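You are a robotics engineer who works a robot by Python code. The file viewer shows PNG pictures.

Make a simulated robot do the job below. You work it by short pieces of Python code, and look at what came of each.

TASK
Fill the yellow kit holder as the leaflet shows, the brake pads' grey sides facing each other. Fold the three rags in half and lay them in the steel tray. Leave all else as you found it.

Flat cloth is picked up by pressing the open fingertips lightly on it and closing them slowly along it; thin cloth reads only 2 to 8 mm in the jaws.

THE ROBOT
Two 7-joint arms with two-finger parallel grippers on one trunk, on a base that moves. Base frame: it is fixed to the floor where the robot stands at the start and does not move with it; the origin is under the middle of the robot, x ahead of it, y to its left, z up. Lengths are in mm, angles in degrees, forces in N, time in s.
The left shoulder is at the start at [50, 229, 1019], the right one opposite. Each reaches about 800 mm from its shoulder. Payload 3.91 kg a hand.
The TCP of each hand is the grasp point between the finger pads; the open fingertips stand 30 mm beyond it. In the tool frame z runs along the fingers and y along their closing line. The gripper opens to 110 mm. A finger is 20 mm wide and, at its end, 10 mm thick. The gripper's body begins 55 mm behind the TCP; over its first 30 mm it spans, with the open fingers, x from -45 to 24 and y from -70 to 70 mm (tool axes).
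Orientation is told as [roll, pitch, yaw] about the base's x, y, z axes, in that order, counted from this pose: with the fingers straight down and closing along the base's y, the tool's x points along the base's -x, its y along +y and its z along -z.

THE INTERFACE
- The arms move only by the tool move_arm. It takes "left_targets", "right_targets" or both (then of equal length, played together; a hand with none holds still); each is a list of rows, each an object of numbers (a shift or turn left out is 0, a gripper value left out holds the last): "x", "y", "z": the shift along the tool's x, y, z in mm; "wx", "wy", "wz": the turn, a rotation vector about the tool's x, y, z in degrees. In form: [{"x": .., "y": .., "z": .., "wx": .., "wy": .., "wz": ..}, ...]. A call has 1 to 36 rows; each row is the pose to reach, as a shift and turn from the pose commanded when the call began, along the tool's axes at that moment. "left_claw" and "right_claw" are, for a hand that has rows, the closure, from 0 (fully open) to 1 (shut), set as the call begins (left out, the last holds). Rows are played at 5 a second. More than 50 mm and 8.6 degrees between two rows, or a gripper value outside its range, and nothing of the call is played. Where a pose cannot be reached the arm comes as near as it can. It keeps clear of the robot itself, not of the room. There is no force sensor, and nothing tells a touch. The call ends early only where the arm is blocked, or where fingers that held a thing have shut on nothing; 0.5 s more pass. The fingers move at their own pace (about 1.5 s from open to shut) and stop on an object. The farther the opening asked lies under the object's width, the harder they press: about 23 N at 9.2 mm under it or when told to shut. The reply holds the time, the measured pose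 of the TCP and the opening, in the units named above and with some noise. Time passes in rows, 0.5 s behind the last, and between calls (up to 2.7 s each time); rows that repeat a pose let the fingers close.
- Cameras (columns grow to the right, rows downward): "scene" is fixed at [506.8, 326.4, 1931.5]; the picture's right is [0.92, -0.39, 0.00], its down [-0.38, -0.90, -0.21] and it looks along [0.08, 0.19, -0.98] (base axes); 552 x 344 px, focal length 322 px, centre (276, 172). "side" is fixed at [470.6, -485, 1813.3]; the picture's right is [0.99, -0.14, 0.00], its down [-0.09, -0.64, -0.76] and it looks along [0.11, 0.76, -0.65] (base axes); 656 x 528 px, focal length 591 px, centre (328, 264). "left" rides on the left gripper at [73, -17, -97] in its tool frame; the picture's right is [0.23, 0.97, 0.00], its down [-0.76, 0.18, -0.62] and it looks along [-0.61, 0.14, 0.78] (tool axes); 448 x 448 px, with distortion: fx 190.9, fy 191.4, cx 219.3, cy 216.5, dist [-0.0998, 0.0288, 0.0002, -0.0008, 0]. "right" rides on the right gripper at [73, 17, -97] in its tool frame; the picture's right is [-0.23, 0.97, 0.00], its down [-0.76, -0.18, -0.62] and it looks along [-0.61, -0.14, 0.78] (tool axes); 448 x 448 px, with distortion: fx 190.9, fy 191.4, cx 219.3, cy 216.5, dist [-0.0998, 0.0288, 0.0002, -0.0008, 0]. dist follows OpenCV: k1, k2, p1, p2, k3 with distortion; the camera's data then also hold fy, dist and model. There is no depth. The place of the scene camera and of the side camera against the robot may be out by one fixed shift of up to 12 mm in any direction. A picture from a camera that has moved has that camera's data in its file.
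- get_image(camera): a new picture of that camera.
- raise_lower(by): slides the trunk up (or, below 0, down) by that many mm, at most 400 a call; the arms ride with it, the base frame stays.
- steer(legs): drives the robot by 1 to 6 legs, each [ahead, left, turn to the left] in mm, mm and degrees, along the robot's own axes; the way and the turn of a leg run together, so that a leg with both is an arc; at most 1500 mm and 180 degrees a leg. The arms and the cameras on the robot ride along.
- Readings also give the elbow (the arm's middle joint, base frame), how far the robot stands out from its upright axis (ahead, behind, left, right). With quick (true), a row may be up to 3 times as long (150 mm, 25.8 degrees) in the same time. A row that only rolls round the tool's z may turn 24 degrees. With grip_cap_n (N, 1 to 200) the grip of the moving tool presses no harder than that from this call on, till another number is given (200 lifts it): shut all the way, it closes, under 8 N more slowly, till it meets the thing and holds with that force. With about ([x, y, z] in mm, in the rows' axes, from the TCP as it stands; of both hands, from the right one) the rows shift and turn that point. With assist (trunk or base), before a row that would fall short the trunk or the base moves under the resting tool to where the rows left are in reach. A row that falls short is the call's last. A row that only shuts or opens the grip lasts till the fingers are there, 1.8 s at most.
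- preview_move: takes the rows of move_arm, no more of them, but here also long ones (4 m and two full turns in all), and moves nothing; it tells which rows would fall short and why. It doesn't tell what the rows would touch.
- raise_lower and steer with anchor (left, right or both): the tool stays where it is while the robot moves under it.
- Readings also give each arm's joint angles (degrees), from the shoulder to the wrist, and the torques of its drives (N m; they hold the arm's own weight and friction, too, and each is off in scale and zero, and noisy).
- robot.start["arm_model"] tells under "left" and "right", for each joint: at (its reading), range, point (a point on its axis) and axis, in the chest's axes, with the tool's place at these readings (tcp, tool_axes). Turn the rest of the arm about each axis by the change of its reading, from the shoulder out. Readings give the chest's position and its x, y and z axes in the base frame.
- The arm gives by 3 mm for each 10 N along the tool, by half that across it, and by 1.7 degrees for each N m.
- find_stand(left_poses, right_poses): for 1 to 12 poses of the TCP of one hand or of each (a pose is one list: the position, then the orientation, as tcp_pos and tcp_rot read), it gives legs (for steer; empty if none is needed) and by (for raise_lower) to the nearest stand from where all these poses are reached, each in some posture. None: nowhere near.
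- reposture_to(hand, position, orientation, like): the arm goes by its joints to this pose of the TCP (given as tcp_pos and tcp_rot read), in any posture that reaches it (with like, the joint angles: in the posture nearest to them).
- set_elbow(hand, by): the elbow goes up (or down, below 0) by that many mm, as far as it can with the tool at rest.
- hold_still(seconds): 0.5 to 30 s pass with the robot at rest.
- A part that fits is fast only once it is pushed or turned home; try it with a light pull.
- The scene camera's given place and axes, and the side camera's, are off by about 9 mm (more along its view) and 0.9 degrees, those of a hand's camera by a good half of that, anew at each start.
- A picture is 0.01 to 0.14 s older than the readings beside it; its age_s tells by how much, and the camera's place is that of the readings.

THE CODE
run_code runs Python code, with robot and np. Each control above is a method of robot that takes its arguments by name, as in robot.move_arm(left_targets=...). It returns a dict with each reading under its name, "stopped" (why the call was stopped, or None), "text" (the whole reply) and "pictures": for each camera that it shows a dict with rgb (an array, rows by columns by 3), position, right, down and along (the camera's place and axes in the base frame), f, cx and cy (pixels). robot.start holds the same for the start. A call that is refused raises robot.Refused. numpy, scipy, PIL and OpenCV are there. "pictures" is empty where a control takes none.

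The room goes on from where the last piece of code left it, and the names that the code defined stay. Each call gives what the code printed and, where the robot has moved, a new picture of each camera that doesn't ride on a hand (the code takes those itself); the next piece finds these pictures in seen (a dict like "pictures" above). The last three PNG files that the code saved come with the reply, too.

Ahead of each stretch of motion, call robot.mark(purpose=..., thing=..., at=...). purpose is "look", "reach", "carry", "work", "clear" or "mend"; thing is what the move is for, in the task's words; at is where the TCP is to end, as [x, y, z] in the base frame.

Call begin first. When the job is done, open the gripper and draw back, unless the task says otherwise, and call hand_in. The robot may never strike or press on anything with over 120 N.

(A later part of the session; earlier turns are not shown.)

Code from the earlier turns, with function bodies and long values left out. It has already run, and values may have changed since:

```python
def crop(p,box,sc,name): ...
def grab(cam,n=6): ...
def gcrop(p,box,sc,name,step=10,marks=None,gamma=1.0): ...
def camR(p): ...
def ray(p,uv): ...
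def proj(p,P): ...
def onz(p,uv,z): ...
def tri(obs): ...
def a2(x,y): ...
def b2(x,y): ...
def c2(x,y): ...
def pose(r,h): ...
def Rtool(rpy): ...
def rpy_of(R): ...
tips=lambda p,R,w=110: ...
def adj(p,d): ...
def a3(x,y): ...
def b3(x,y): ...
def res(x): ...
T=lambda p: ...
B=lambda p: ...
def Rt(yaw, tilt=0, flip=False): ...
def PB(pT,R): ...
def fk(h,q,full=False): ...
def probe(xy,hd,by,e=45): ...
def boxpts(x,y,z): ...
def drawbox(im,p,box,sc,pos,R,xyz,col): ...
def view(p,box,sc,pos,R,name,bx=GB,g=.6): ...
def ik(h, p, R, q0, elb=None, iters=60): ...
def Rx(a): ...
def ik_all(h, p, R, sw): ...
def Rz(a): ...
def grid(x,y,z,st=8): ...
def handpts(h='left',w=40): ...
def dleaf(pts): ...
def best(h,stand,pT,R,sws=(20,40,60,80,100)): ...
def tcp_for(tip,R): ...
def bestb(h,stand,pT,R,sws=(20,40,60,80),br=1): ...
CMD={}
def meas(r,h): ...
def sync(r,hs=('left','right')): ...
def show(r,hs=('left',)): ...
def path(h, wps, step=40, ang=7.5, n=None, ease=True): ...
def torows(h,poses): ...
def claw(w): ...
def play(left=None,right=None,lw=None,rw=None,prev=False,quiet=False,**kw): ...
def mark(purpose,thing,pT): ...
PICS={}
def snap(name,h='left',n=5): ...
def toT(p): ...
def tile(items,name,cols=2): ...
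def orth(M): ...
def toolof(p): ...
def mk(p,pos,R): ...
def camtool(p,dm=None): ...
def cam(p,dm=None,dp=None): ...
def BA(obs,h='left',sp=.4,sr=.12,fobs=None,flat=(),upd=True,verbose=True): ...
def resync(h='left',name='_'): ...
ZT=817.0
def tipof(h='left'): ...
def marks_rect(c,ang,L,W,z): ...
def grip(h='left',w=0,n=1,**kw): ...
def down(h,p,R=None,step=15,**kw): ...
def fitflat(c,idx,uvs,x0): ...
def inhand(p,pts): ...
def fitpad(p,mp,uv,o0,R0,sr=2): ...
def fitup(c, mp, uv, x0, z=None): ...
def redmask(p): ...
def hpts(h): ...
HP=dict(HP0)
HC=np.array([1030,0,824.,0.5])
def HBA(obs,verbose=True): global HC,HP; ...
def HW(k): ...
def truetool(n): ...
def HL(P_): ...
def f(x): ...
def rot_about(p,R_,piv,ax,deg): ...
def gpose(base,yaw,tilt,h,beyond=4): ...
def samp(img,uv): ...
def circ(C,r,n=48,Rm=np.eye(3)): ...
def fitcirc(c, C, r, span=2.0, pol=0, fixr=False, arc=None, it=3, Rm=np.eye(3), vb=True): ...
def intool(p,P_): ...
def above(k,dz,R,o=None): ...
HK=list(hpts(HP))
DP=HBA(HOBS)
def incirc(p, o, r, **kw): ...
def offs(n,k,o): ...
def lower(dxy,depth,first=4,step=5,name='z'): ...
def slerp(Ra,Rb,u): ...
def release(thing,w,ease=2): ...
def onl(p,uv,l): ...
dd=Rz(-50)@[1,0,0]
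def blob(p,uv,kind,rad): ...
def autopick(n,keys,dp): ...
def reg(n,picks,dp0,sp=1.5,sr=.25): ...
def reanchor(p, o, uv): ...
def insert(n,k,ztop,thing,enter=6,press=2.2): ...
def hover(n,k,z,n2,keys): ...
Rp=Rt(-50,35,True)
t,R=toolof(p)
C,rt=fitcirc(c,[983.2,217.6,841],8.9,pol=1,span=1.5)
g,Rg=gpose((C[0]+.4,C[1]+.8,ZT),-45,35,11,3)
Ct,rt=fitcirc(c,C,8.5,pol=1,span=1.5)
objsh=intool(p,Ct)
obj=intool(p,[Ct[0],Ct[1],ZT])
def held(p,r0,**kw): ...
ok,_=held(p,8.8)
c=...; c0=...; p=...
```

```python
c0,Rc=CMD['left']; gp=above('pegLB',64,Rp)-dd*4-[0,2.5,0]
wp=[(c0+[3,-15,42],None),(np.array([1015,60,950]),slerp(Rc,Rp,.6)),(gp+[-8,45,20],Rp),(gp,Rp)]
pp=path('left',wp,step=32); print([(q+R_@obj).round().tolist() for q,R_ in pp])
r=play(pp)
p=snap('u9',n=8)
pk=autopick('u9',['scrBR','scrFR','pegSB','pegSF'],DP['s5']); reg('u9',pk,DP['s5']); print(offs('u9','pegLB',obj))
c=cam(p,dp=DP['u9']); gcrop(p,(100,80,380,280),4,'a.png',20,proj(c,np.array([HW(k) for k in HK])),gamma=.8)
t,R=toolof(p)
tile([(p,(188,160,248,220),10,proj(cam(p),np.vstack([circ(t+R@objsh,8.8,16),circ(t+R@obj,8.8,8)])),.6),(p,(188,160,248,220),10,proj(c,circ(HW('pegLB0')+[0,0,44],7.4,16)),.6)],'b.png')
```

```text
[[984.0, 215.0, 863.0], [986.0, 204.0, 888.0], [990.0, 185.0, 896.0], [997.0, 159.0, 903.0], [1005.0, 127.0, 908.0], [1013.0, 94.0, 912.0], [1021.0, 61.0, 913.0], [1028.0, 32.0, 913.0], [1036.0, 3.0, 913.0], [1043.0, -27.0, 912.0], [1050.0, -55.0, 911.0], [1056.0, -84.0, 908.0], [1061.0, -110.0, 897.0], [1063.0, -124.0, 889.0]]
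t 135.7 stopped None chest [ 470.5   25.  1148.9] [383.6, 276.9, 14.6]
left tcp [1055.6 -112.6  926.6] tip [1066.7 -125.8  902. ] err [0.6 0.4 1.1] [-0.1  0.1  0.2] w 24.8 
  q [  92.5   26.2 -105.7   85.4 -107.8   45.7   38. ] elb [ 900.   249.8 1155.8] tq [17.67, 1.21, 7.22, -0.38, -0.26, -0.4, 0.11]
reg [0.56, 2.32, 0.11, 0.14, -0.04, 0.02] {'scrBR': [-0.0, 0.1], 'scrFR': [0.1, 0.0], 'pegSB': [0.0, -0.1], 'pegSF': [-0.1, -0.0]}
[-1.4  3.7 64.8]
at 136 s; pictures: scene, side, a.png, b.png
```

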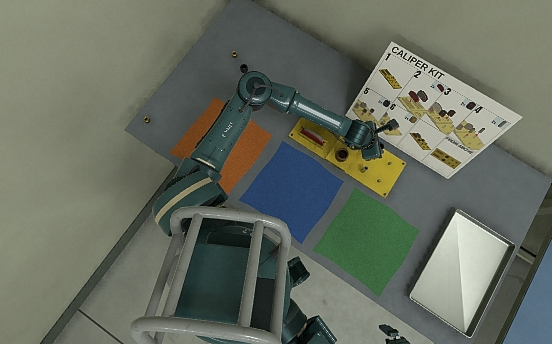

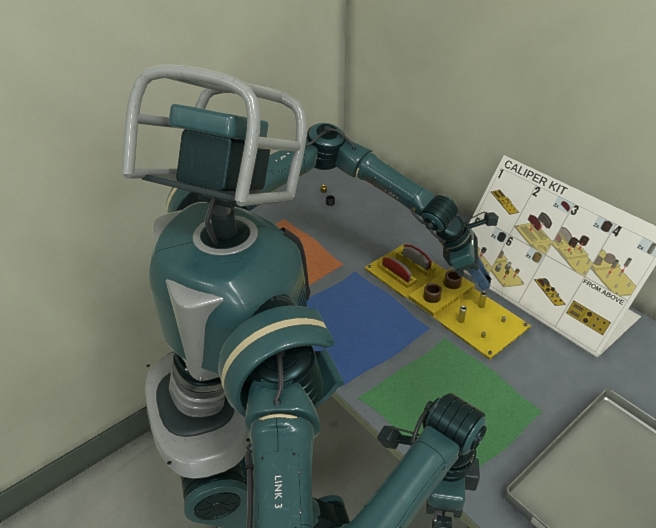

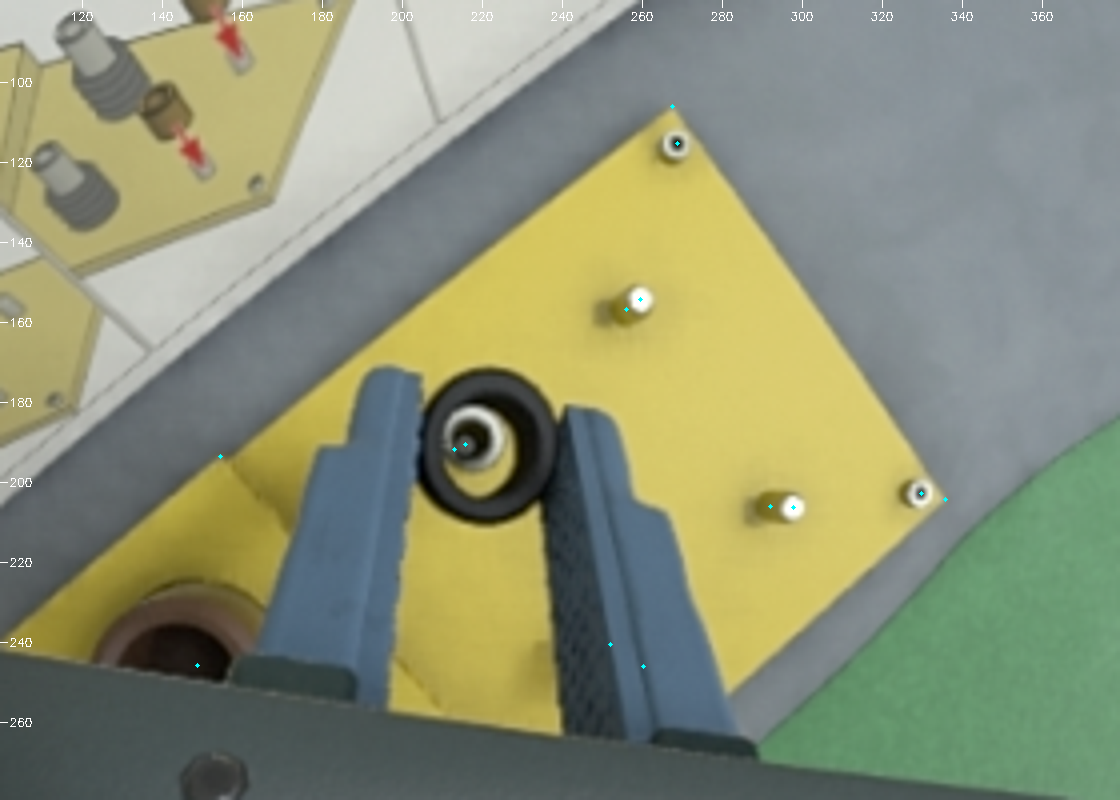

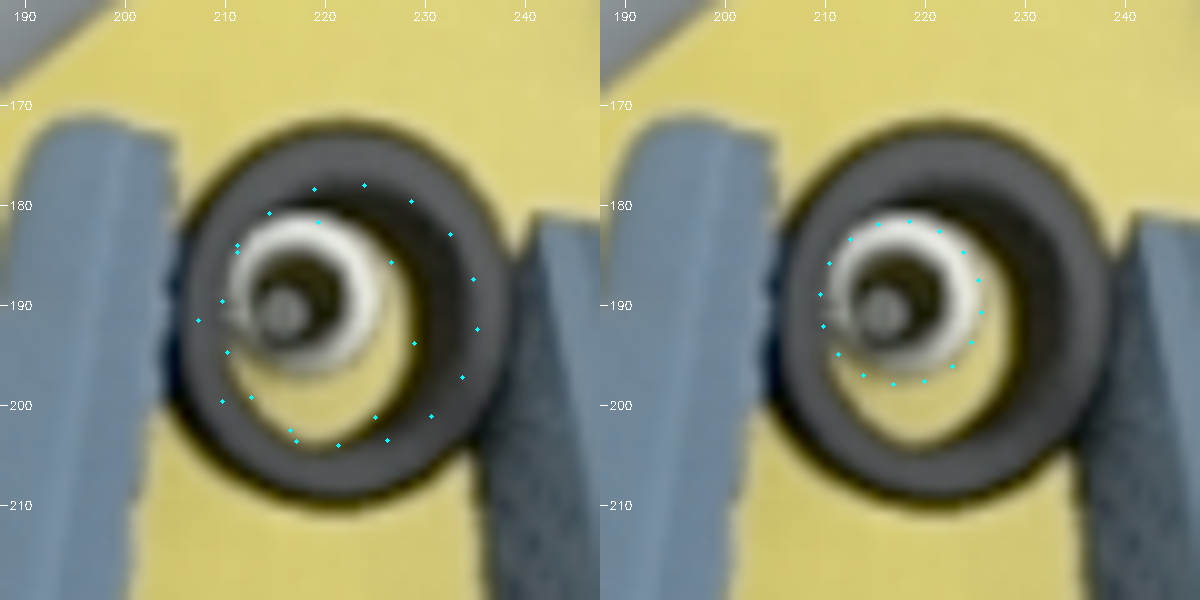

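```python
def pintop(n,k):
    c=cam(n,dp=DP[n]); C,_=fitcirc(c,HW(k+'0')+[0,0,44],4.9,pol=1,span=1.6,arc=[(-170,60)]); return HL(C)-hpts(HP)[k]*[1,1,0]
pt=pintop('u9','pegLB'); print(pt)
def hover2(n,k,off,z,n2,keys):
    e=offs(n,k,obj)-[off[0],off[1],0]; c0,Rc=CMD['left']; tg=c0-Rz(HC[3])@(e-[0,0,z]); h=c0[2]-tg[2]
    r=play(path('left',[(tg+[0,0,h*.4],None),(tg,None)],step=10),quiet=True)
    p=snap(n2,n=8); reg(n2,autopick(n2,keys,DP[n]),DP[n],sp=.5,sr=.12); e=offs(n2,k,obj); print('hover',e,r['left_gripper_width']); return e
e=hover2('u9','pegLB',pt,48.5,'u10',['scrBR','scrFR','pegSB','pegSF'])
pt2=pintop('u10','pegLB'); print(pt2)
p=PICS['u10']; t,R=toolof(p)
tile([(p,(195,165,245,215),12,proj(cam(p),circ(t+R@obj,7.4,16)),.6)],'a.png',1)
```

```text
circle [1066.55, -124.52, 868.96] r 4.86 rms 0.1 used 46
[ 0.5 -0.3 44. ]
reg [0.71, 2.29, 0.1, 0.13, -0.03, 0.01] {'scrBR': [0.1, 0.1], 'scrFR': [0.1, 0.1], 'pegSB': [-0.1, -0.1], 'pegSF': [-0.1, -0.1]}
hover [ 0.3 -0.5 48.4] 24.8
circle [1066.68, -124.35, 868.96] r 4.3 rms 0.03 used 34
[ 0.6 -0.1 44. ]
at 137 s; pictures: scene, side, a.png
```

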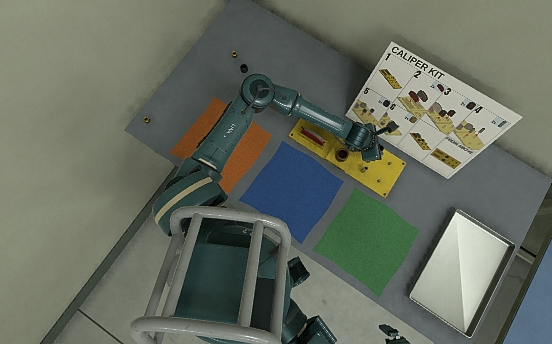

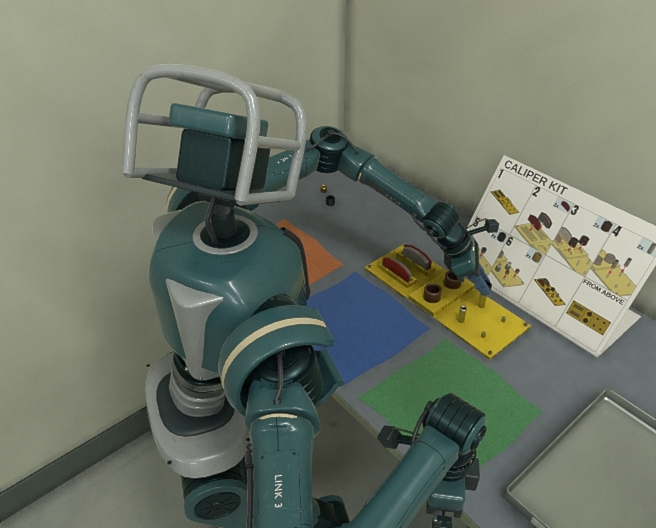

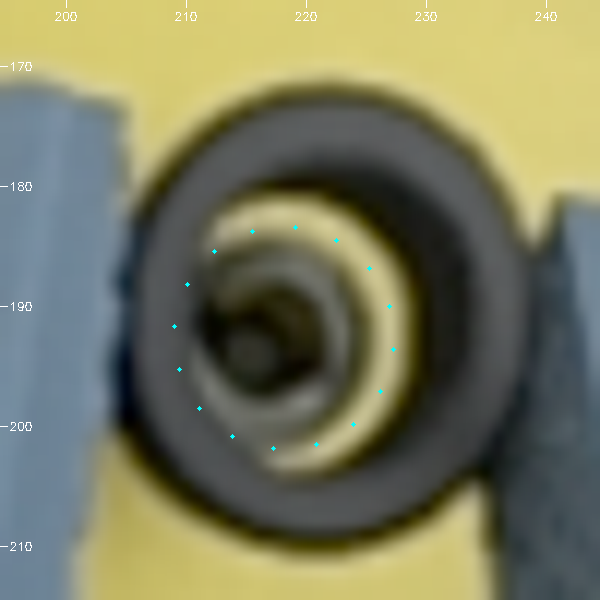

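```python
def outer(p):
    t,R=toolof(p); C,rt=fitcirc(cam(p),t+R@objsh-[0,0,2],13.5,pol=1,span=2,arc=[(-100,0),(85,175)]); return intool(p,C),rt
o0,r0_=outer(p)
mark('work','rubber boot',CMD['left'][0]-[0,0,48])
p=lower((.3,.4),15,first=2,step=4,name='u11'); o1,r1_=outer(p); print(o1-o0,r1_-r0_)
im=[(p,(190,160,250,220),10,None,.6)]
if np.linalg.norm(o1-o0)<.6 and abs(r1_-r0_)<.25:
    DP['u11']=DP['u10']; e=offs('u11','pegLB',obj); c0,Rc=CMD['left']
    r=play(path('left',[(c0-[0,0,e[2]+.5],None)],step=8))
    p=snap('u12'); o1,r1_=outer(p); print(o1-o0,r1_-r0_); DP['u12']=DP['u10']; print(offs('u12','pegLB',obj))
    im+=[(p,(190,160,250,220),10,None,.6),(grab('side',6),(445,270,505,330),10,None,.8)]
tile(im,'a.png')
```

```text
circle [1066.05, -126.75, 895.32] r 13.54 rms 0.1 used 38
t 137.9 stopped None chest [ 470.5   25.3 1149.6] [383.6, 276.9, 14.6]
left tcp [1057.6 -116.6  895. ] tip [1068.7 -129.8  870.4] err [ 0.3 -0.1  0.8] [-0.1  0.1  0.2] w 24.8 
  q [  89.7   24.3 -107.8   82.5 -110.1   42.3   39.1] elb [ 900.8  239.9 1142. ] tq [17.66, 0.21, 7.02, -0.73, -0.24, -0.38, 0.07]
moved [  0.4  -0.1 -14.9] give [ 0.3 -0.1  0.8]
circle [1066.55, -126.86, 880.42] r 13.74 rms 0.11 used 38
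[ 0. -0.  0.] 0.2002398514490018
t 139.6 stopped None chest [ 470.4   25.3 1149.6] [383.6, 276.9, 14.6]
left tcp [1057.7 -116.5  861.4] tip [1068.8 -129.6  836.8] err [0.4 0.1 1.3] [-0.1  0.1  0.2] w 26.7 
  q [  85.9   23.2 -108.6   80.  -113.4   39.6   40.1] elb [ 900.   234.6 1123.1] tq [18.2, 0.42, 6.95, -0.2, -0.17, -0.3, 0.0]
circle [1066.5, -126.78, 846.72] r 13.89 rms 0.04 used 38
[0.  0.3 0. ] 0.3490484274987651
[ 1.  -0.3 -0.2]
at 140 s; pictures: scene, side, a.png
```

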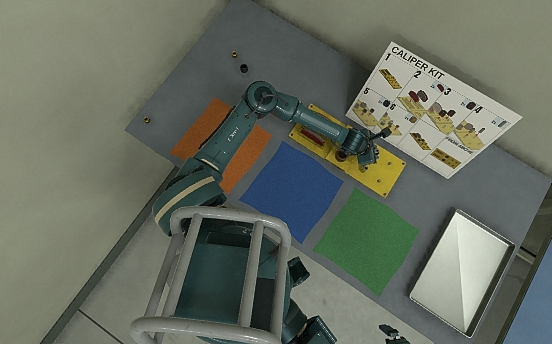

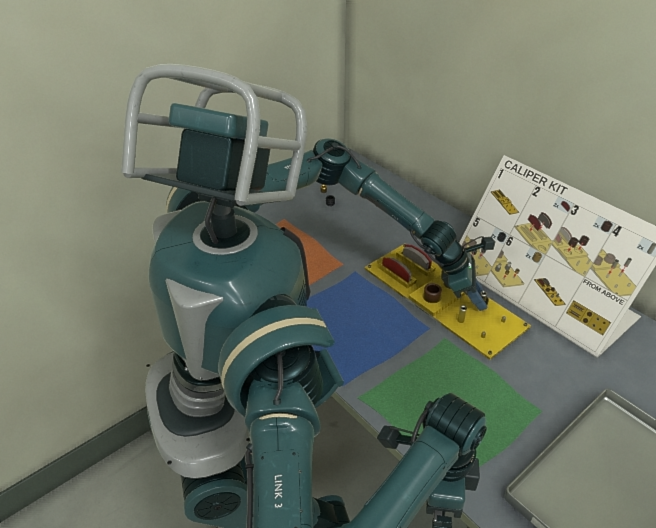

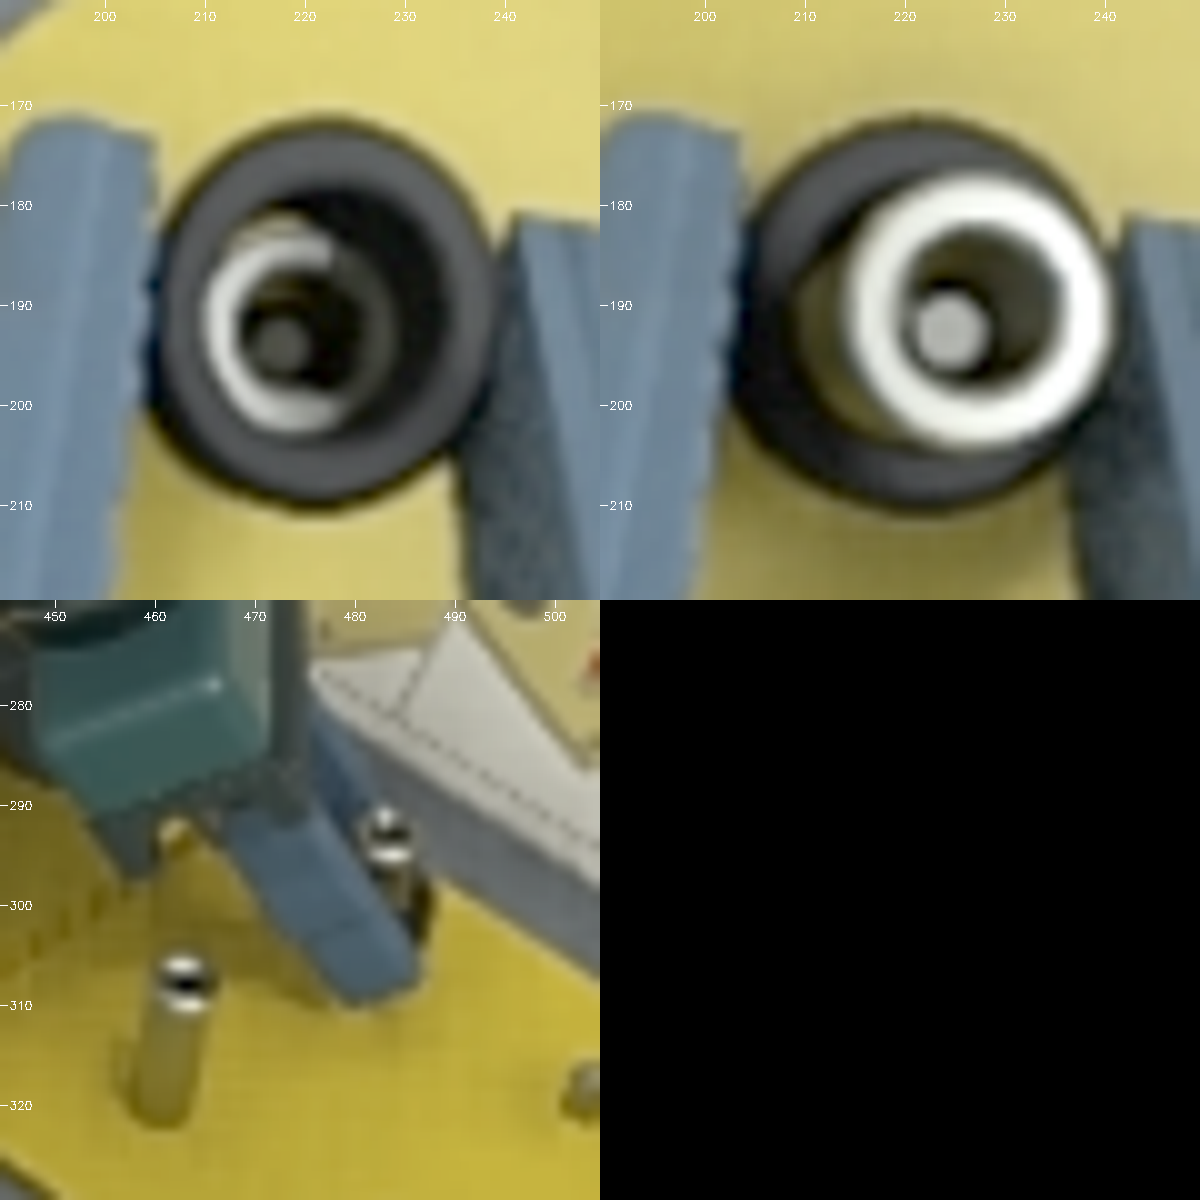

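```python
g,Rg=gpose((1079.3,438.5,ZT),-25,35,11,3); pre=g+[0,0,58]
c0,Rc=CMD['left']
wp=[(c0-Rc[:,2]*12+[0,0,50],None),(np.array([1045,10,950]),slerp(Rc,Rg,.25)),(pre+[-8,-70,30],Rg),(pre,Rg)]
pp=path('left',wp,step=36); print([(q+30*R_[:,2]).round().tolist() for q,R_ in pp])
rr=play(pp+[((pre+g)/2,Rg),(g,Rg)],prev=True)
if 'every row' in rr['text']:
    release('rubber boot',44,ease=.5)
    mark('reach','rubber boot',g)
    r=play(path('left',wp,step=36))
    p=snap('v1'); c=cam(p)
    Ci,ri=fitcirc(c,[1079.3,438.5,841],8.8,pol=1,span=3.5,it=4); Co,ro=fitcirc(c,Ci-[0,0,2],13.7,pol=1,span=1.5)
    gcrop(p,(100,80,380,280),4,'a.png',20,proj(c,circ(Ci,ri,16)),gamma=.6)
    print('nut2',onz(c,proj(c,[1106,503,835]),835))
```

```text
[[1067.0, -129.0, 857.0], [1064.0, -126.0, 891.0], [1062.0, -112.0, 906.0], [1060.0, -77.0, 917.0], [1058.0, -34.0, 924.0], [1057.0, 4.0, 925.0], [1058.0, 39.0, 925.0], [1059.0, 74.0, 925.0], [1060.0, 110.0, 925.0], [1061.0, 146.0, 924.0], [1063.0, 182.0, 923.0], [1065.0, 218.0, 923.0], [1067.0, 253.0, 921.0], [1069.0, 288.0, 920.0], [1071.0, 323.0, 918.0], [1073.0, 357.0, 917.0], [1076.0, 390.0, 911.0], [1080.0, 422.0, 894.0], [1082.0, 437.0, 886.0]]
every row is in reach
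t 144.6 stopped None chest [ 470.5   25.1 1148.1] [383.6, 276.9, 14.6]
left tcp [1066.1  444.9  911.5] tip [1081.7  437.5  887. ] err [-0.3  0.4  0.9] [-0.3  0.  -0.1] w 43.9 
  q [  96.2   95.6 -110.2   87.5  -77.2   42.5  -21.5] elb [ 678.  524. 1140.] tq [6.21, -1.03, 7.73, 0.18, 0.03, -0.4, 0.07]
circle [1079.32, 438.97, 841.0] r 8.82 rms 0.08 used 72
circle [1079.65, 439.38, 839.0] r 13.8 rms 0.1 used 70
nut2 [1106.  503.  835.]
at 145 s; pictures: scene, side, a.png
```

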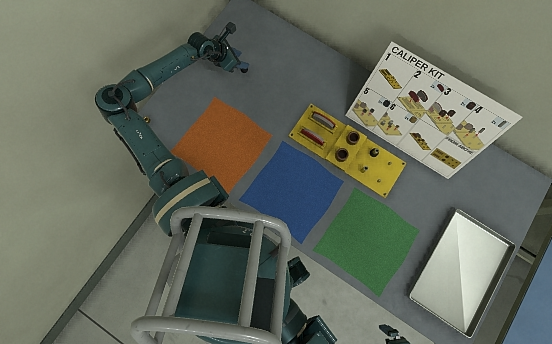

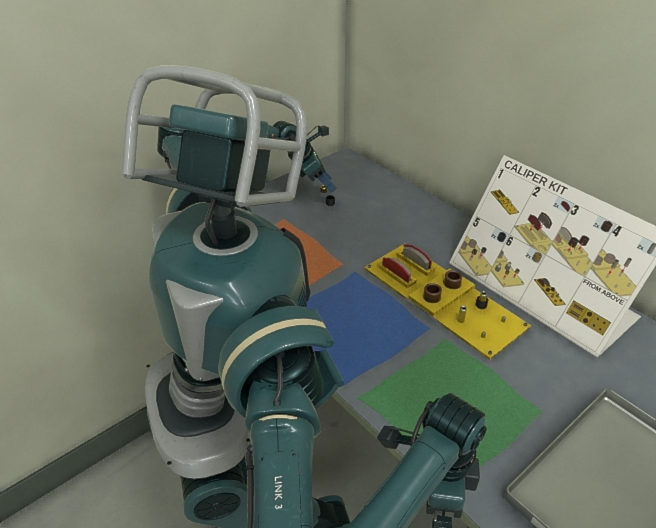

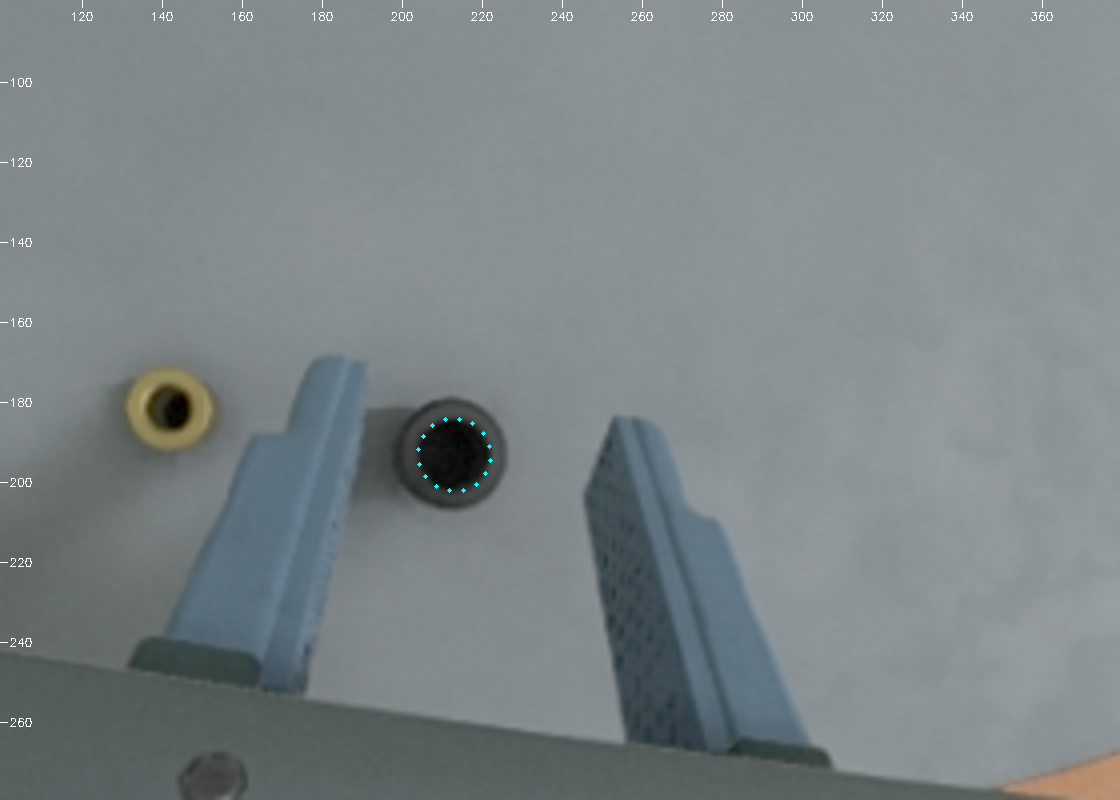

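```python
nut2=onz(c,(141.3,181.5),835); print('nut2',nut2)
g,Rg=gpose((Ci[0],Ci[1],ZT),-25,35,11,3)
r=play(path('left',[(g+[0,0,35],Rg),(g,Rg)],step=16))
r=grip(grip_cap_n=3)
p=snap('v2',n=8); c=cam(p)
Ct,rt=fitcirc(c,Ci,8.8,pol=1,span=1.5)
objsh=intool(p,Ct); obj=intool(p,[Ct[0],Ct[1],ZT]); print(obj,objsh)
assert 24<r['left_gripper_width']<26.5 and abs(objsh[1])<1.2
o0,r0_=outer(p)
c0,Rc=CMD['left']; gp=above('pegLF',64,Rp)-dd*3-[0,2.5,0]
wp=[(c0+[0,0,35],None),(c0+[-12,-50,80],None),(np.array([1005,90,950]),slerp(Rc,Rp,.7)),(gp+[0,45,20],Rp),(gp,Rp)]
pp=path('left',wp,step=33); print([(q+R_@obj).round().tolist() for q,R_ in pp])
mark('carry','rubber boot',above('pegLF',0,Rp))
r=play(pp)
p=snap('v3',n=8); o1,r1_=outer(p); print(o1-o0,r1_-r0_)
pk=autopick('v3',['scrBR','scrFR','pegSB','pegSF'],DP['t5']); reg('v3',pk,DP['t5']); print(offs('v3','pegLF',obj))
pt=pintop('v3','pegLF'); print(pt)
c=cam(p,dp=DP['v3']); t,R=toolof(p)
tile([(p,(188,160,248,220),10,proj(cam(p),np.vstack([circ(t+R@objsh,8.8,16),circ(t+R@obj,8.8,8)])),.6),(p,(188,160,248,220),10,proj(c,circ(HW('pegLF0')+pt,7.4,16)),.6)],'b.png')
```

```text
nut2 [1108.   503.4  835. ]
t 145.9 stopped None chest [ 470.6   25.2 1148.1] [383.6, 276.9, 14.6]
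left tcp [1066.3  445.2  853. ] tip [1081.9  437.8  828.5] err [-0.2  0.2  0.4] [-0.3  0.  -0. ] w 43.9 
  q [  90.    91.4 -116.2   83.4  -69.2   31.1  -27.8] elb [ 698.   518.2 1139. ] tq [6.73, 0.66, 6.77, -0.67, 0.07, -0.39, 0.02]
t 147.5 stopped None chest [ 470.4   25.2 1148.1] [383.6, 276.9, 14.6]
left tcp [1066.2  445.2  853.1] tip [1081.8  437.8  828.6] err [-0.3  0.3  0.5] [-0.3  0.  -0.1] w 25.7 
  q [  90.    91.4 -116.2   83.4  -69.2   31.1  -27.7] elb [ 698.   518.2 1139. ] tq [6.83, 0.64, 6.73, -0.72, 0.1, -0.33, 0.03]
circle [1079.14, 438.63, 841.0] r 8.83 rms 0.18 used 72
[-8.7  0.4 37.8] [ 5.1  0.4 18.2]
circle [1079.39, 439.44, 839.0] r 13.78 rms 0.03 used 33
[[1080.0, 438.0, 834.0], [1079.0, 435.0, 863.0], [1072.0, 408.0, 889.0], [1066.0, 379.0, 898.0], [1060.0, 350.0, 902.0], [1054.0, 319.0, 905.0], [1049.0, 287.0, 907.0], [1043.0, 254.0, 910.0], [1038.0, 220.0, 911.0], [1032.0, 185.0, 912.0], [1027.0, 151.0, 913.0], [1021.0, 117.0, 914.0], [1016.0, 83.0, 914.0], [1010.0, 51.0, 914.0], [1003.0, 17.0, 913.0], [997.0, -16.0, 912.0], [992.0, -48.0, 911.0], [990.0, -80.0, 909.0], [990.0, -110.0, 897.0], [990.0, -125.0, 889.0]]
t 151.9 stopped None chest [ 470.5   25.  1150.8] [383.6, 276.9, 14.6]
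left tcp [ 981.5 -113.6  926.8] tip [ 992.6 -126.9  902.3] err [ 0.5 -0.4  1.9] [-0.2 -0.1 -0. ] w 25.4 
  q [  88.6   29.2 -100.8  101.6 -121.4   54.5   52.8] elb [ 898.   265.4 1140.1] tq [15.63, 1.4, 7.33, 0.29, -0.33, -0.3, -0.01]
circle [991.22, -124.5, 912.37] r 13.64 rms 0.08 used 38
[0.  0.1 0. ] -0.14288429101183553
reg [0.24, 2.1, 0.19, 0.22, -0.09, 0.05] {'scrBR': [-0.0, 0.0], 'scrFR': [-0.0, 0.0], 'pegSB': [0.0, -0.0], 'pegSF': [0.1, -0.0]}
[-1.   1.6 65.6]
circle [992.47, -124.75, 868.96] r 4.85 rms 0.07 used 46
[ 0.4 -0.4 44. ]
at 152 s; pictures: scene, side, b.png
```

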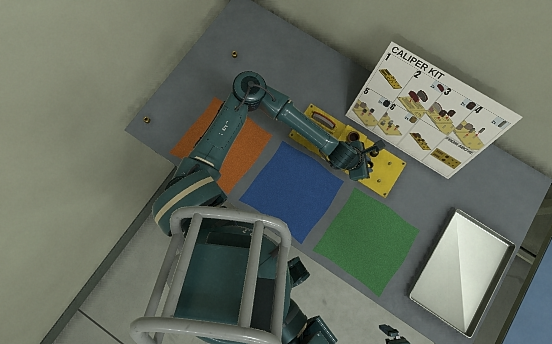

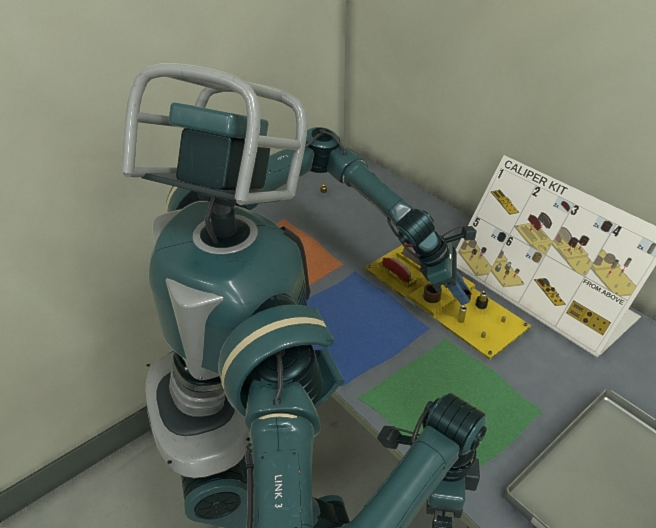

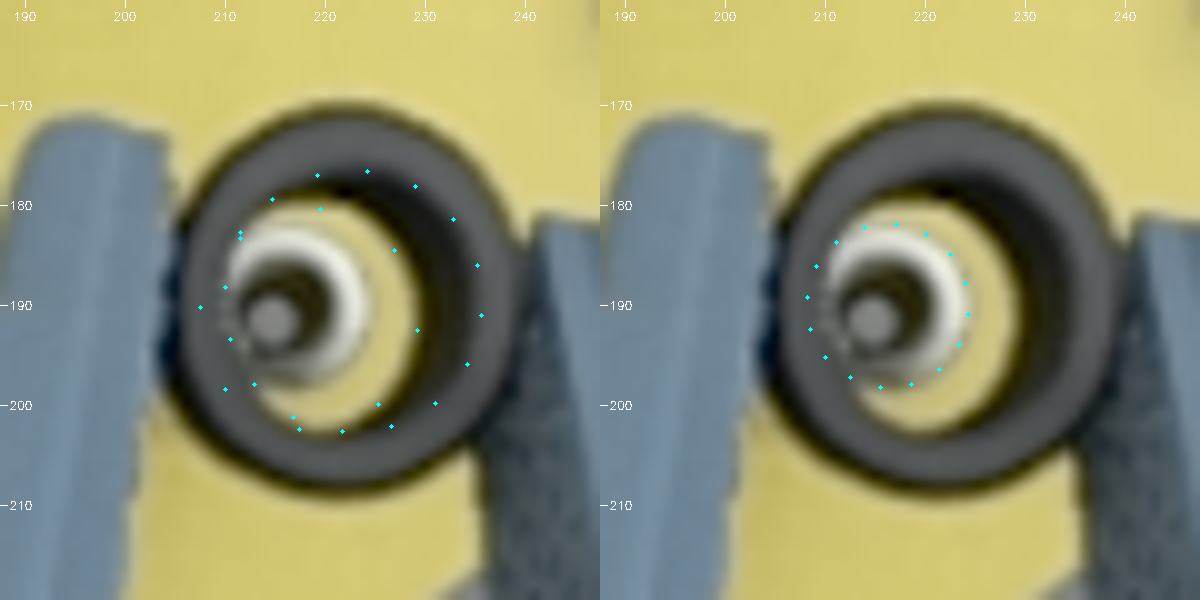

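```python
e=hover2('v3','pegLF',pt,48.5,'v4',['scrBR','scrFR','pegSB','pegSF'])-[pt[0],pt[1],0]
im=[(PICS['v4'],(190,160,250,220),10,None,.6)]
assert np.abs(e[:2]).max()<1
mark('work','rubber boot',CMD['left'][0]-[0,0,48])
p=lower(-e[:2],15,first=2,step=4,name='v5'); o1,r1_=outer(p); print(o1-o0,r1_-r0_)
im+=[(p,(190,160,250,220),10,None,.6)]
if np.linalg.norm(o1-o0)<.6 and abs(r1_-r0_)<.3:
    DP['v5']=DP['v4']; e=offs('v5','pegLF',obj); c0,Rc=CMD['left']
    r=play(path('left',[(c0-[0,0,e[2]+.5],None)],step=8))
    p=snap('v6'); o1,r1_=outer(p); print(o1-o0,r1_-r0_); DP['v6']=DP['v4']; print(offs('v6','pegLF',obj))
    im+=[(p,(190,160,250,220),10,None,.6),(grab('side',6),(440,275,500,335),10,None,.8)]
tile(im,'a.png')
```

```text
reg [0.6, 2.17, 0.16, 0.24, -0.12, 0.04] {'scrBR': [-0.0, 0.1], 'scrFR': [0.0, -0.0], 'pegSB': [0.1, -0.2], 'pegSF': [-0.1, 0.1]}
hover [ 0.5  0.4 48.1] 25.4
t 153.9 stopped None chest [ 470.5   25.  1146.7] [383.7, 276.8, 14.6]
left tcp [ 982.6 -115.7  894.9] tip [ 993.6 -129.   870.4] err [0.2 0.2 2.1] [-0.2 -0.1 -0. ] w 25.4 
  q [  86.7   27.9 -103.4   99.6 -124.5   51.5   54.6] elb [ 898.6  258.9 1126. ] tq [16.0, 0.67, 7.23, -0.04, -0.34, -0.32, -0.02]
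moved [ -0.   -1.1 -14.2] give [0.3 0.1 1.8]
circle [992.25, -126.81, 880.78] r 13.64 rms 0.08 used 38
[0.  0.1 0. ] -0.14627568668347024
t 155.6 stopped None chest [ 470.4   25.1 1146.8] [383.6, 276.9, 14.6]
left tcp [ 983.1 -115.8  860.5] tip [ 994.2 -129.1  836. ] err [0.7 0.1 2.1] [-0.4 -0.2 -0. ] w 27.1 
  q [  82.4   27.1 -104.3   97.2 -129.1   49.1   55.7] elb [ 896.7  255.8 1104. ] tq [14.69, 1.1, 6.29, 0.82, -0.14, -0.16, 0.05]
circle [992.33, -127.0, 846.31] r 13.8 rms 0.07 used 38
[-0.   0.5 -0. ] 0.015983627931429822
[ 0.9 -0.7 -0.5]
at 156 s; pictures: scene, side, a.png
```

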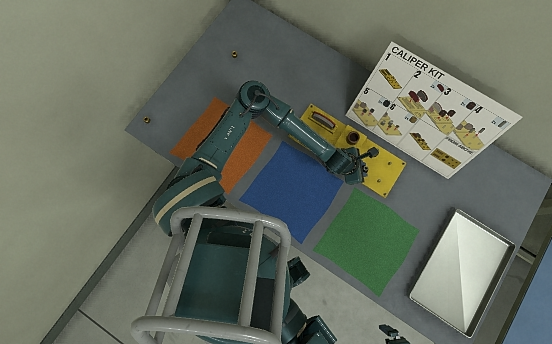

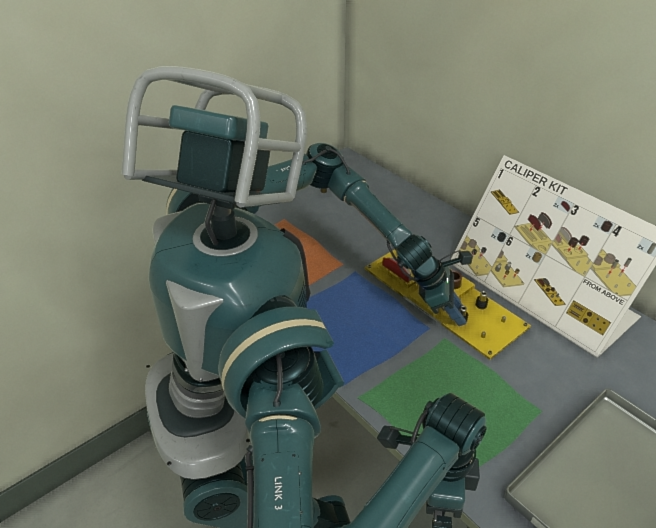

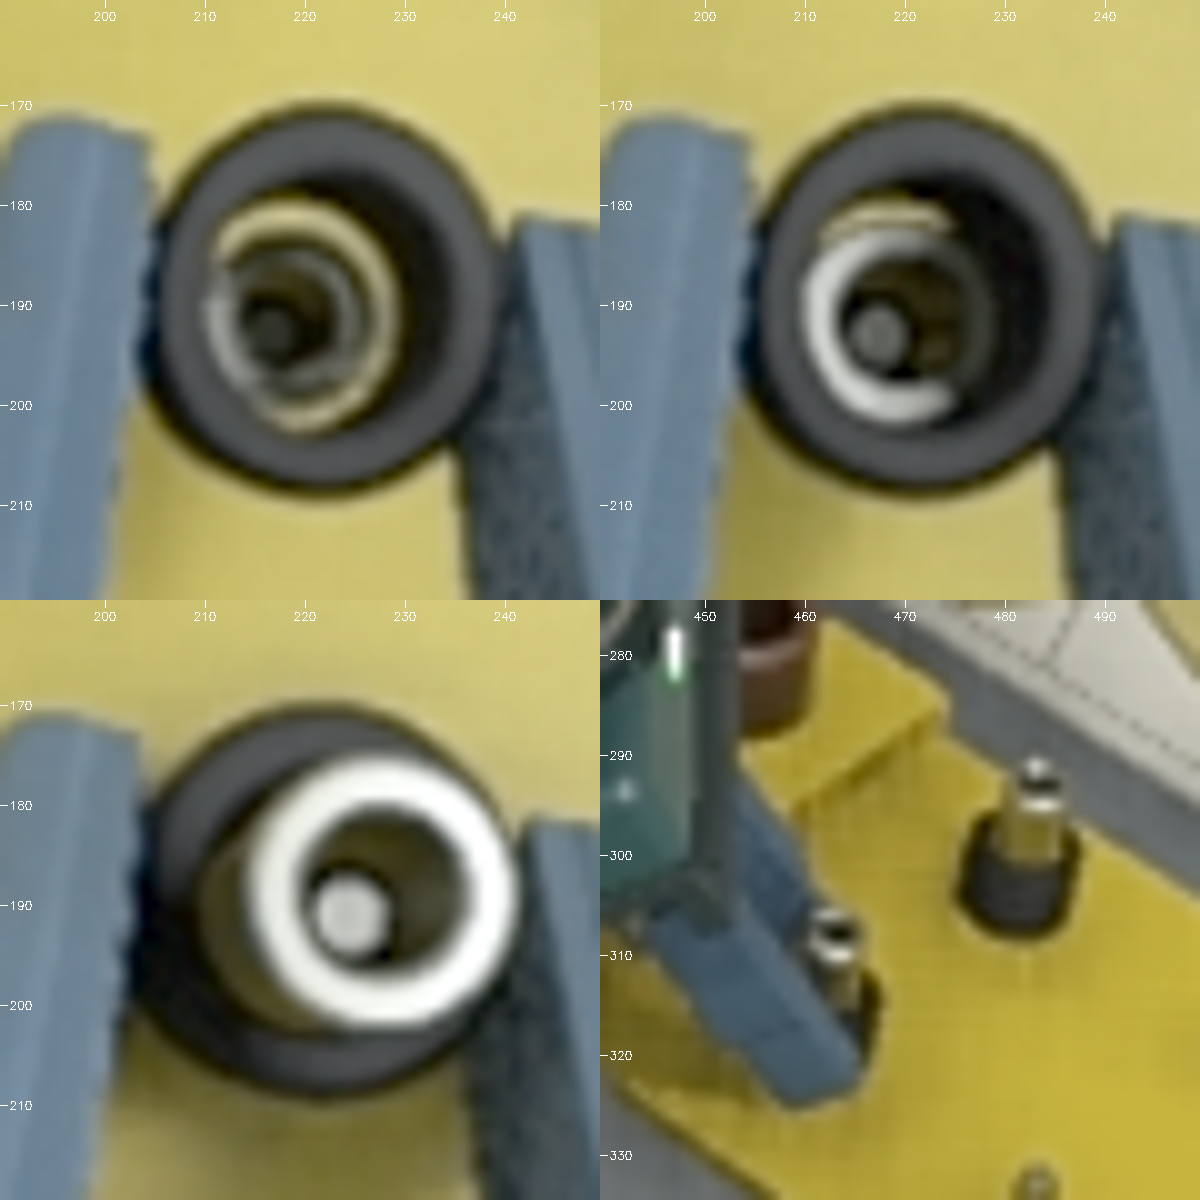

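```python
g,Rg=gpose((1108,503.4,ZT),-20,30,10,3); pre=g+[0,0,55]
c0,Rc=CMD['left']
wp=[(c0-Rc[:,2]*12+[0,0,50],None),(np.array([995,10,950]),slerp(Rc,Rg,.25)),(pre+[-14,-70,30],Rg),(pre,Rg)]
pp=path('left',wp,step=38); print([(q+30*R_[:,2]).round().tolist() for q,R_ in pp])
rr=play(pp+[((pre+g)/2,Rg),(g,Rg)],prev=True)
if 'every row' in rr['text']:
    release('rubber boot',44,ease=1)
    mark('reach','brass sleeve',g)
    r=play(path('left',wp,step=38),grip_cap_n=200)
    p=snap('x1'); c=cam(p)
    Ci,ri=fitcirc(c,[1108,503.4,836],5.5,pol=1,span=2.5,it=4); Co,ro=fitcirc(c,Ci,10.5,pol=0,span=1.5)
    gcrop(p,(150,130,290,250),8,'a.png',10,proj(c,np.vstack([circ(Ci,ri,16),circ(Co,ro,16)])),gamma=.7)
```

```text
[[991.0, -128.0, 856.0], [989.0, -125.0, 891.0], [991.0, -107.0, 906.0], [997.0, -69.0, 918.0], [1004.0, -24.0, 924.0], [1010.0, 15.0, 925.0], [1017.0, 51.0, 925.0], [1024.0, 88.0, 924.0], [1031.0, 125.0, 924.0], [1039.0, 162.0, 923.0], [1047.0, 200.0, 922.0], [1055.0, 237.0, 921.0], [1063.0, 274.0, 920.0], [1071.0, 311.0, 919.0], [1079.0, 347.0, 917.0], [1087.0, 383.0, 915.0], [1094.0, 418.0, 913.0], [1101.0, 453.0, 907.0], [1108.0, 486.0, 891.0], [1111.0, 502.0, 882.0]]
every row is in reach
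t 160.8 stopped None chest [ 470.6   25.1 1147. ] [383.6, 276.9, 14.6]
left tcp [1096.4  507.5  908. ] tip [1110.4  502.3  882. ] err [-0.4 -0.   0. ] [-0.2  0.1  0.1] w 43.9 
  q [ 83.7  88.1 -98.1  68.4 -70.4  49.3 -28.5] elb [ 715.8  510.5 1141.2] tq [7.92, 3.05, 6.78, -0.54, 0.07, -0.4, 0.09]
circle [1107.89, 502.59, 836.0] r 5.77 rms 0.1 used 72
circle [1107.77, 503.28, 836.0] r 9.56 rms 0.17 used 72
at 161 s; pictures: scene, side, a.png
```

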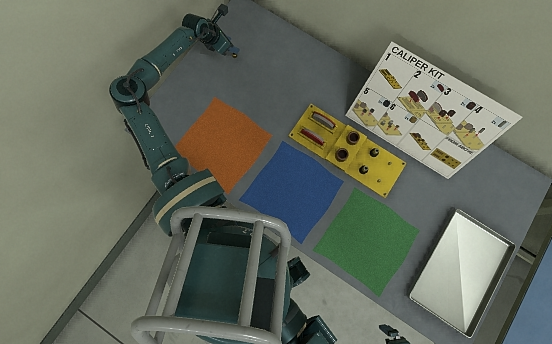

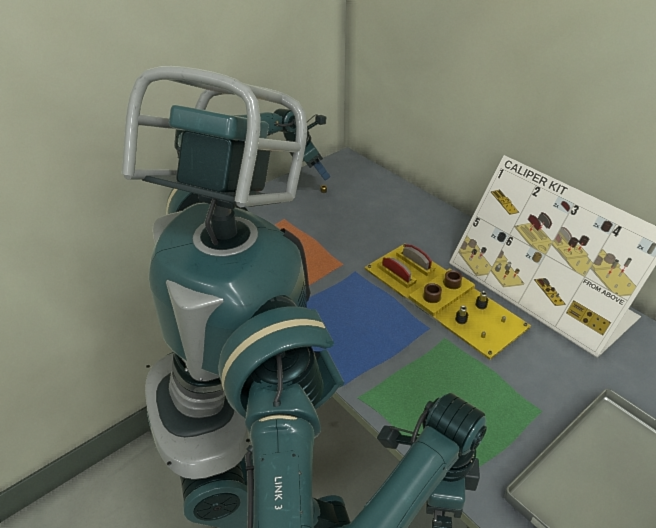

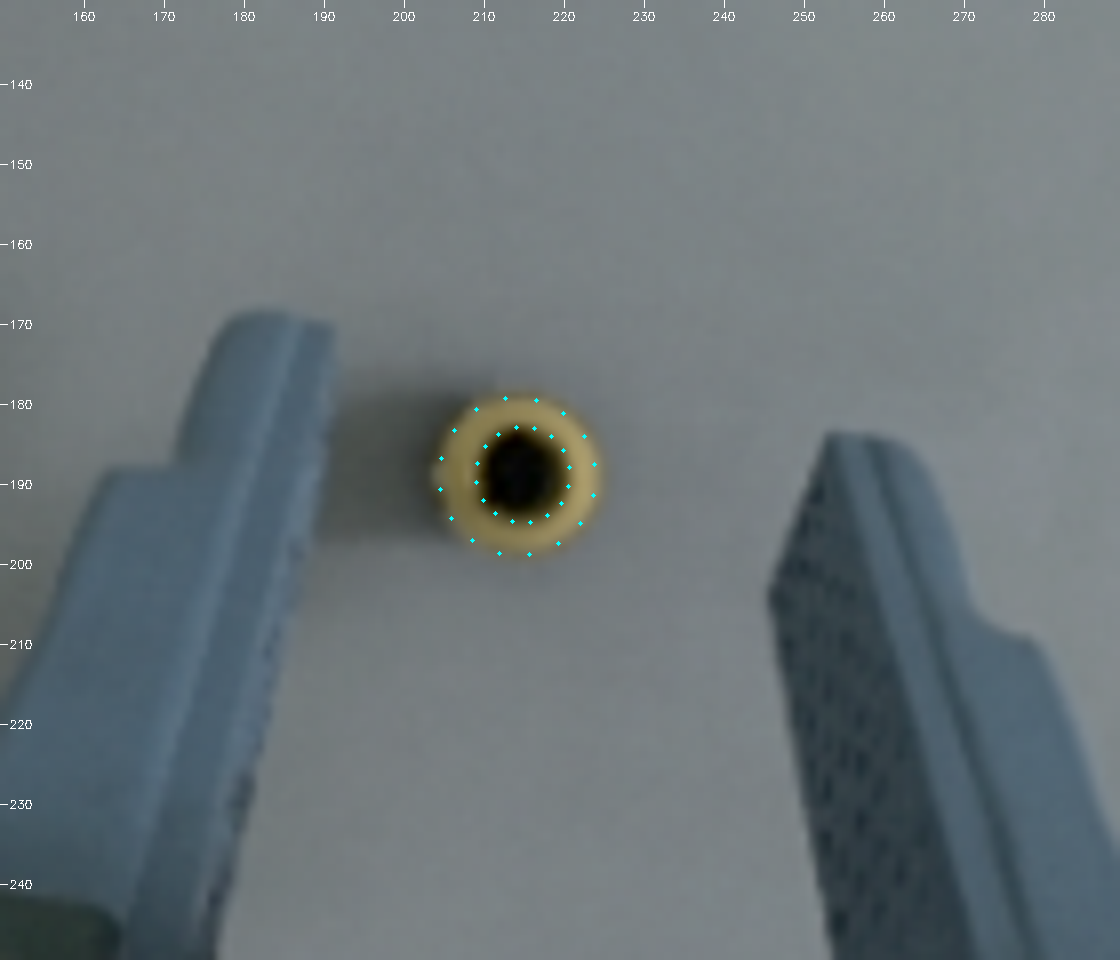

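```python
g,Rg=gpose((Ci[0],Ci[1]+.2,ZT),-20,30,10,3)
r=play(path('left',[(g+[0,0,33],Rg),(g,Rg)],step=16),lw=36)
r=grip()
p=snap('x2',n=8); c=cam(p)
Ct,rt=fitcirc(c,Ci,5.7,pol=1,span=1.5)
objsh=intool(p,Ct); obj=intool(p,[Ct[0],Ct[1],ZT]); print(obj,objsh)
im=[(p,(195,160,245,210),12,proj(c,circ(Ct,rt,16)),.7)]
assert 18<r['left_gripper_width']<23 and abs(objsh[1])<1.2
Rp=Rt(-50,30,True)
c0,Rc=CMD['left']; gp=above('pegSB',58,Rp)-[0,2.5,0]
wp=[(c0+[0,0,35],None),(c0+[-12,-55,80],None),(np.array([1050,60,950]),slerp(Rc,Rp,.7)),(gp+[-8,40,22],Rp),(gp,Rp)]
pp=path('left',wp,step=37); print([(q+R_@obj).round().tolist() for q,R_ in pp][-8:],min(dleaf(q+handpts(w=22)@R_.T) for q,R_ in pp),dleaf(above('pegSB',0,Rp)+handpts(w=40)@Rp.T))
rr=play(pp+[(above('pegSB',30,Rp),Rp),(above('pegSB',-2,Rp),Rp)],prev=True)
if 'every row' in rr['text']:
    mark('carry','brass sleeve',above('pegSB',0,Rp))
    r=play(pp)
    p=snap('x3',n=8)
    pk=autopick('x3',['scrBR','scrFR','pegSF'],DP['u10']); reg('x3',pk,DP['u10']); print(offs('x3','pegSB',obj))
    c=cam(p,dp=DP['x3']); t,R=toolof(p)
    gcrop(p,(100,80,380,280),4,'a.png',20,proj(c,np.array([HW(k) for k in HK])),gamma=.8)
    im+=[(p,(195,160,245,210),12,proj(cam(p),circ(t+R@objsh,rt,16)),.7)]
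tile(im,'b.png')
```

```text
t 162.3 stopped None chest [ 470.5   25.  1147. ] [383.6, 276.9, 14.6]
left tcp [1096.1  506.8  853.5] tip [1110.2  501.6  827.5] err [-0.5 -0.1  0.5] [-0.2  0.1  0.1] w 36.0 
  q [  76.4   84.6 -101.3   64.6  -62.    40.7  -34.2] elb [ 730.8  503.3 1131.9] tq [7.53, 4.25, 6.02, -1.27, 0.21, -0.36, -0.02]
t 163.0 stopped None chest [ 470.6   25.1 1147. ] [383.6, 276.9, 14.6]
left tcp [1096.1  506.7  853.4] tip [1110.2  501.5  827.4] err [-0.5 -0.2  0.4] [-0.2  0.1  0.1] w 19.1 
  q [  76.4   84.6 -101.3   64.6  -62.    40.7  -34.2] elb [ 730.8  503.3 1131.9] tq [8.42, 4.3, 6.2, -1.5, 0.13, -0.32, 0.03]
circle [1107.66, 502.56, 836.0] r 5.75 rms 0.05 used 72
[-7.2 -0.1 37.7] [ 2.3 -0.1 21.2]
[[1059.0, 35.0, 914.0], [1059.0, -2.0, 913.0], [1059.0, -39.0, 912.0], [1059.0, -75.0, 911.0], [1058.0, -111.0, 909.0], [1058.0, -145.0, 906.0], [1062.0, -177.0, 894.0], [1066.0, -192.0, 883.0]] 95.02319066589463 59.720623244096664
every row is in reach
t 167.9 stopped None chest [ 470.6   25.2 1146.8] [383.6, 276.9, 14.6]
left tcp [1057.7 -181.8  920.6] tip [1067.4 -193.2  894.6] err [-0.3  0.4  1.4] [ 0.  -0.2 -0.1] w 18.8 
  q [  84.3   11.9  -92.5   67.1 -107.8   57.4   28.6] elb [ 894.1  171.7 1115. ] tq [19.47, 0.82, 6.58, 0.51, -0.23, -0.4, 0.1]
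reg [1.45, 2.67, 0.69, 0.01, -0.06, -0.16] {'scrBR': [0.2, -0.0], 'scrFR': [0.3, -0.4], 'pegSF': [-7.0, 0.3]}
[ 1.4  0.4 59.8]
at 168 s; pictures: scene, side, a.png, b.png
```

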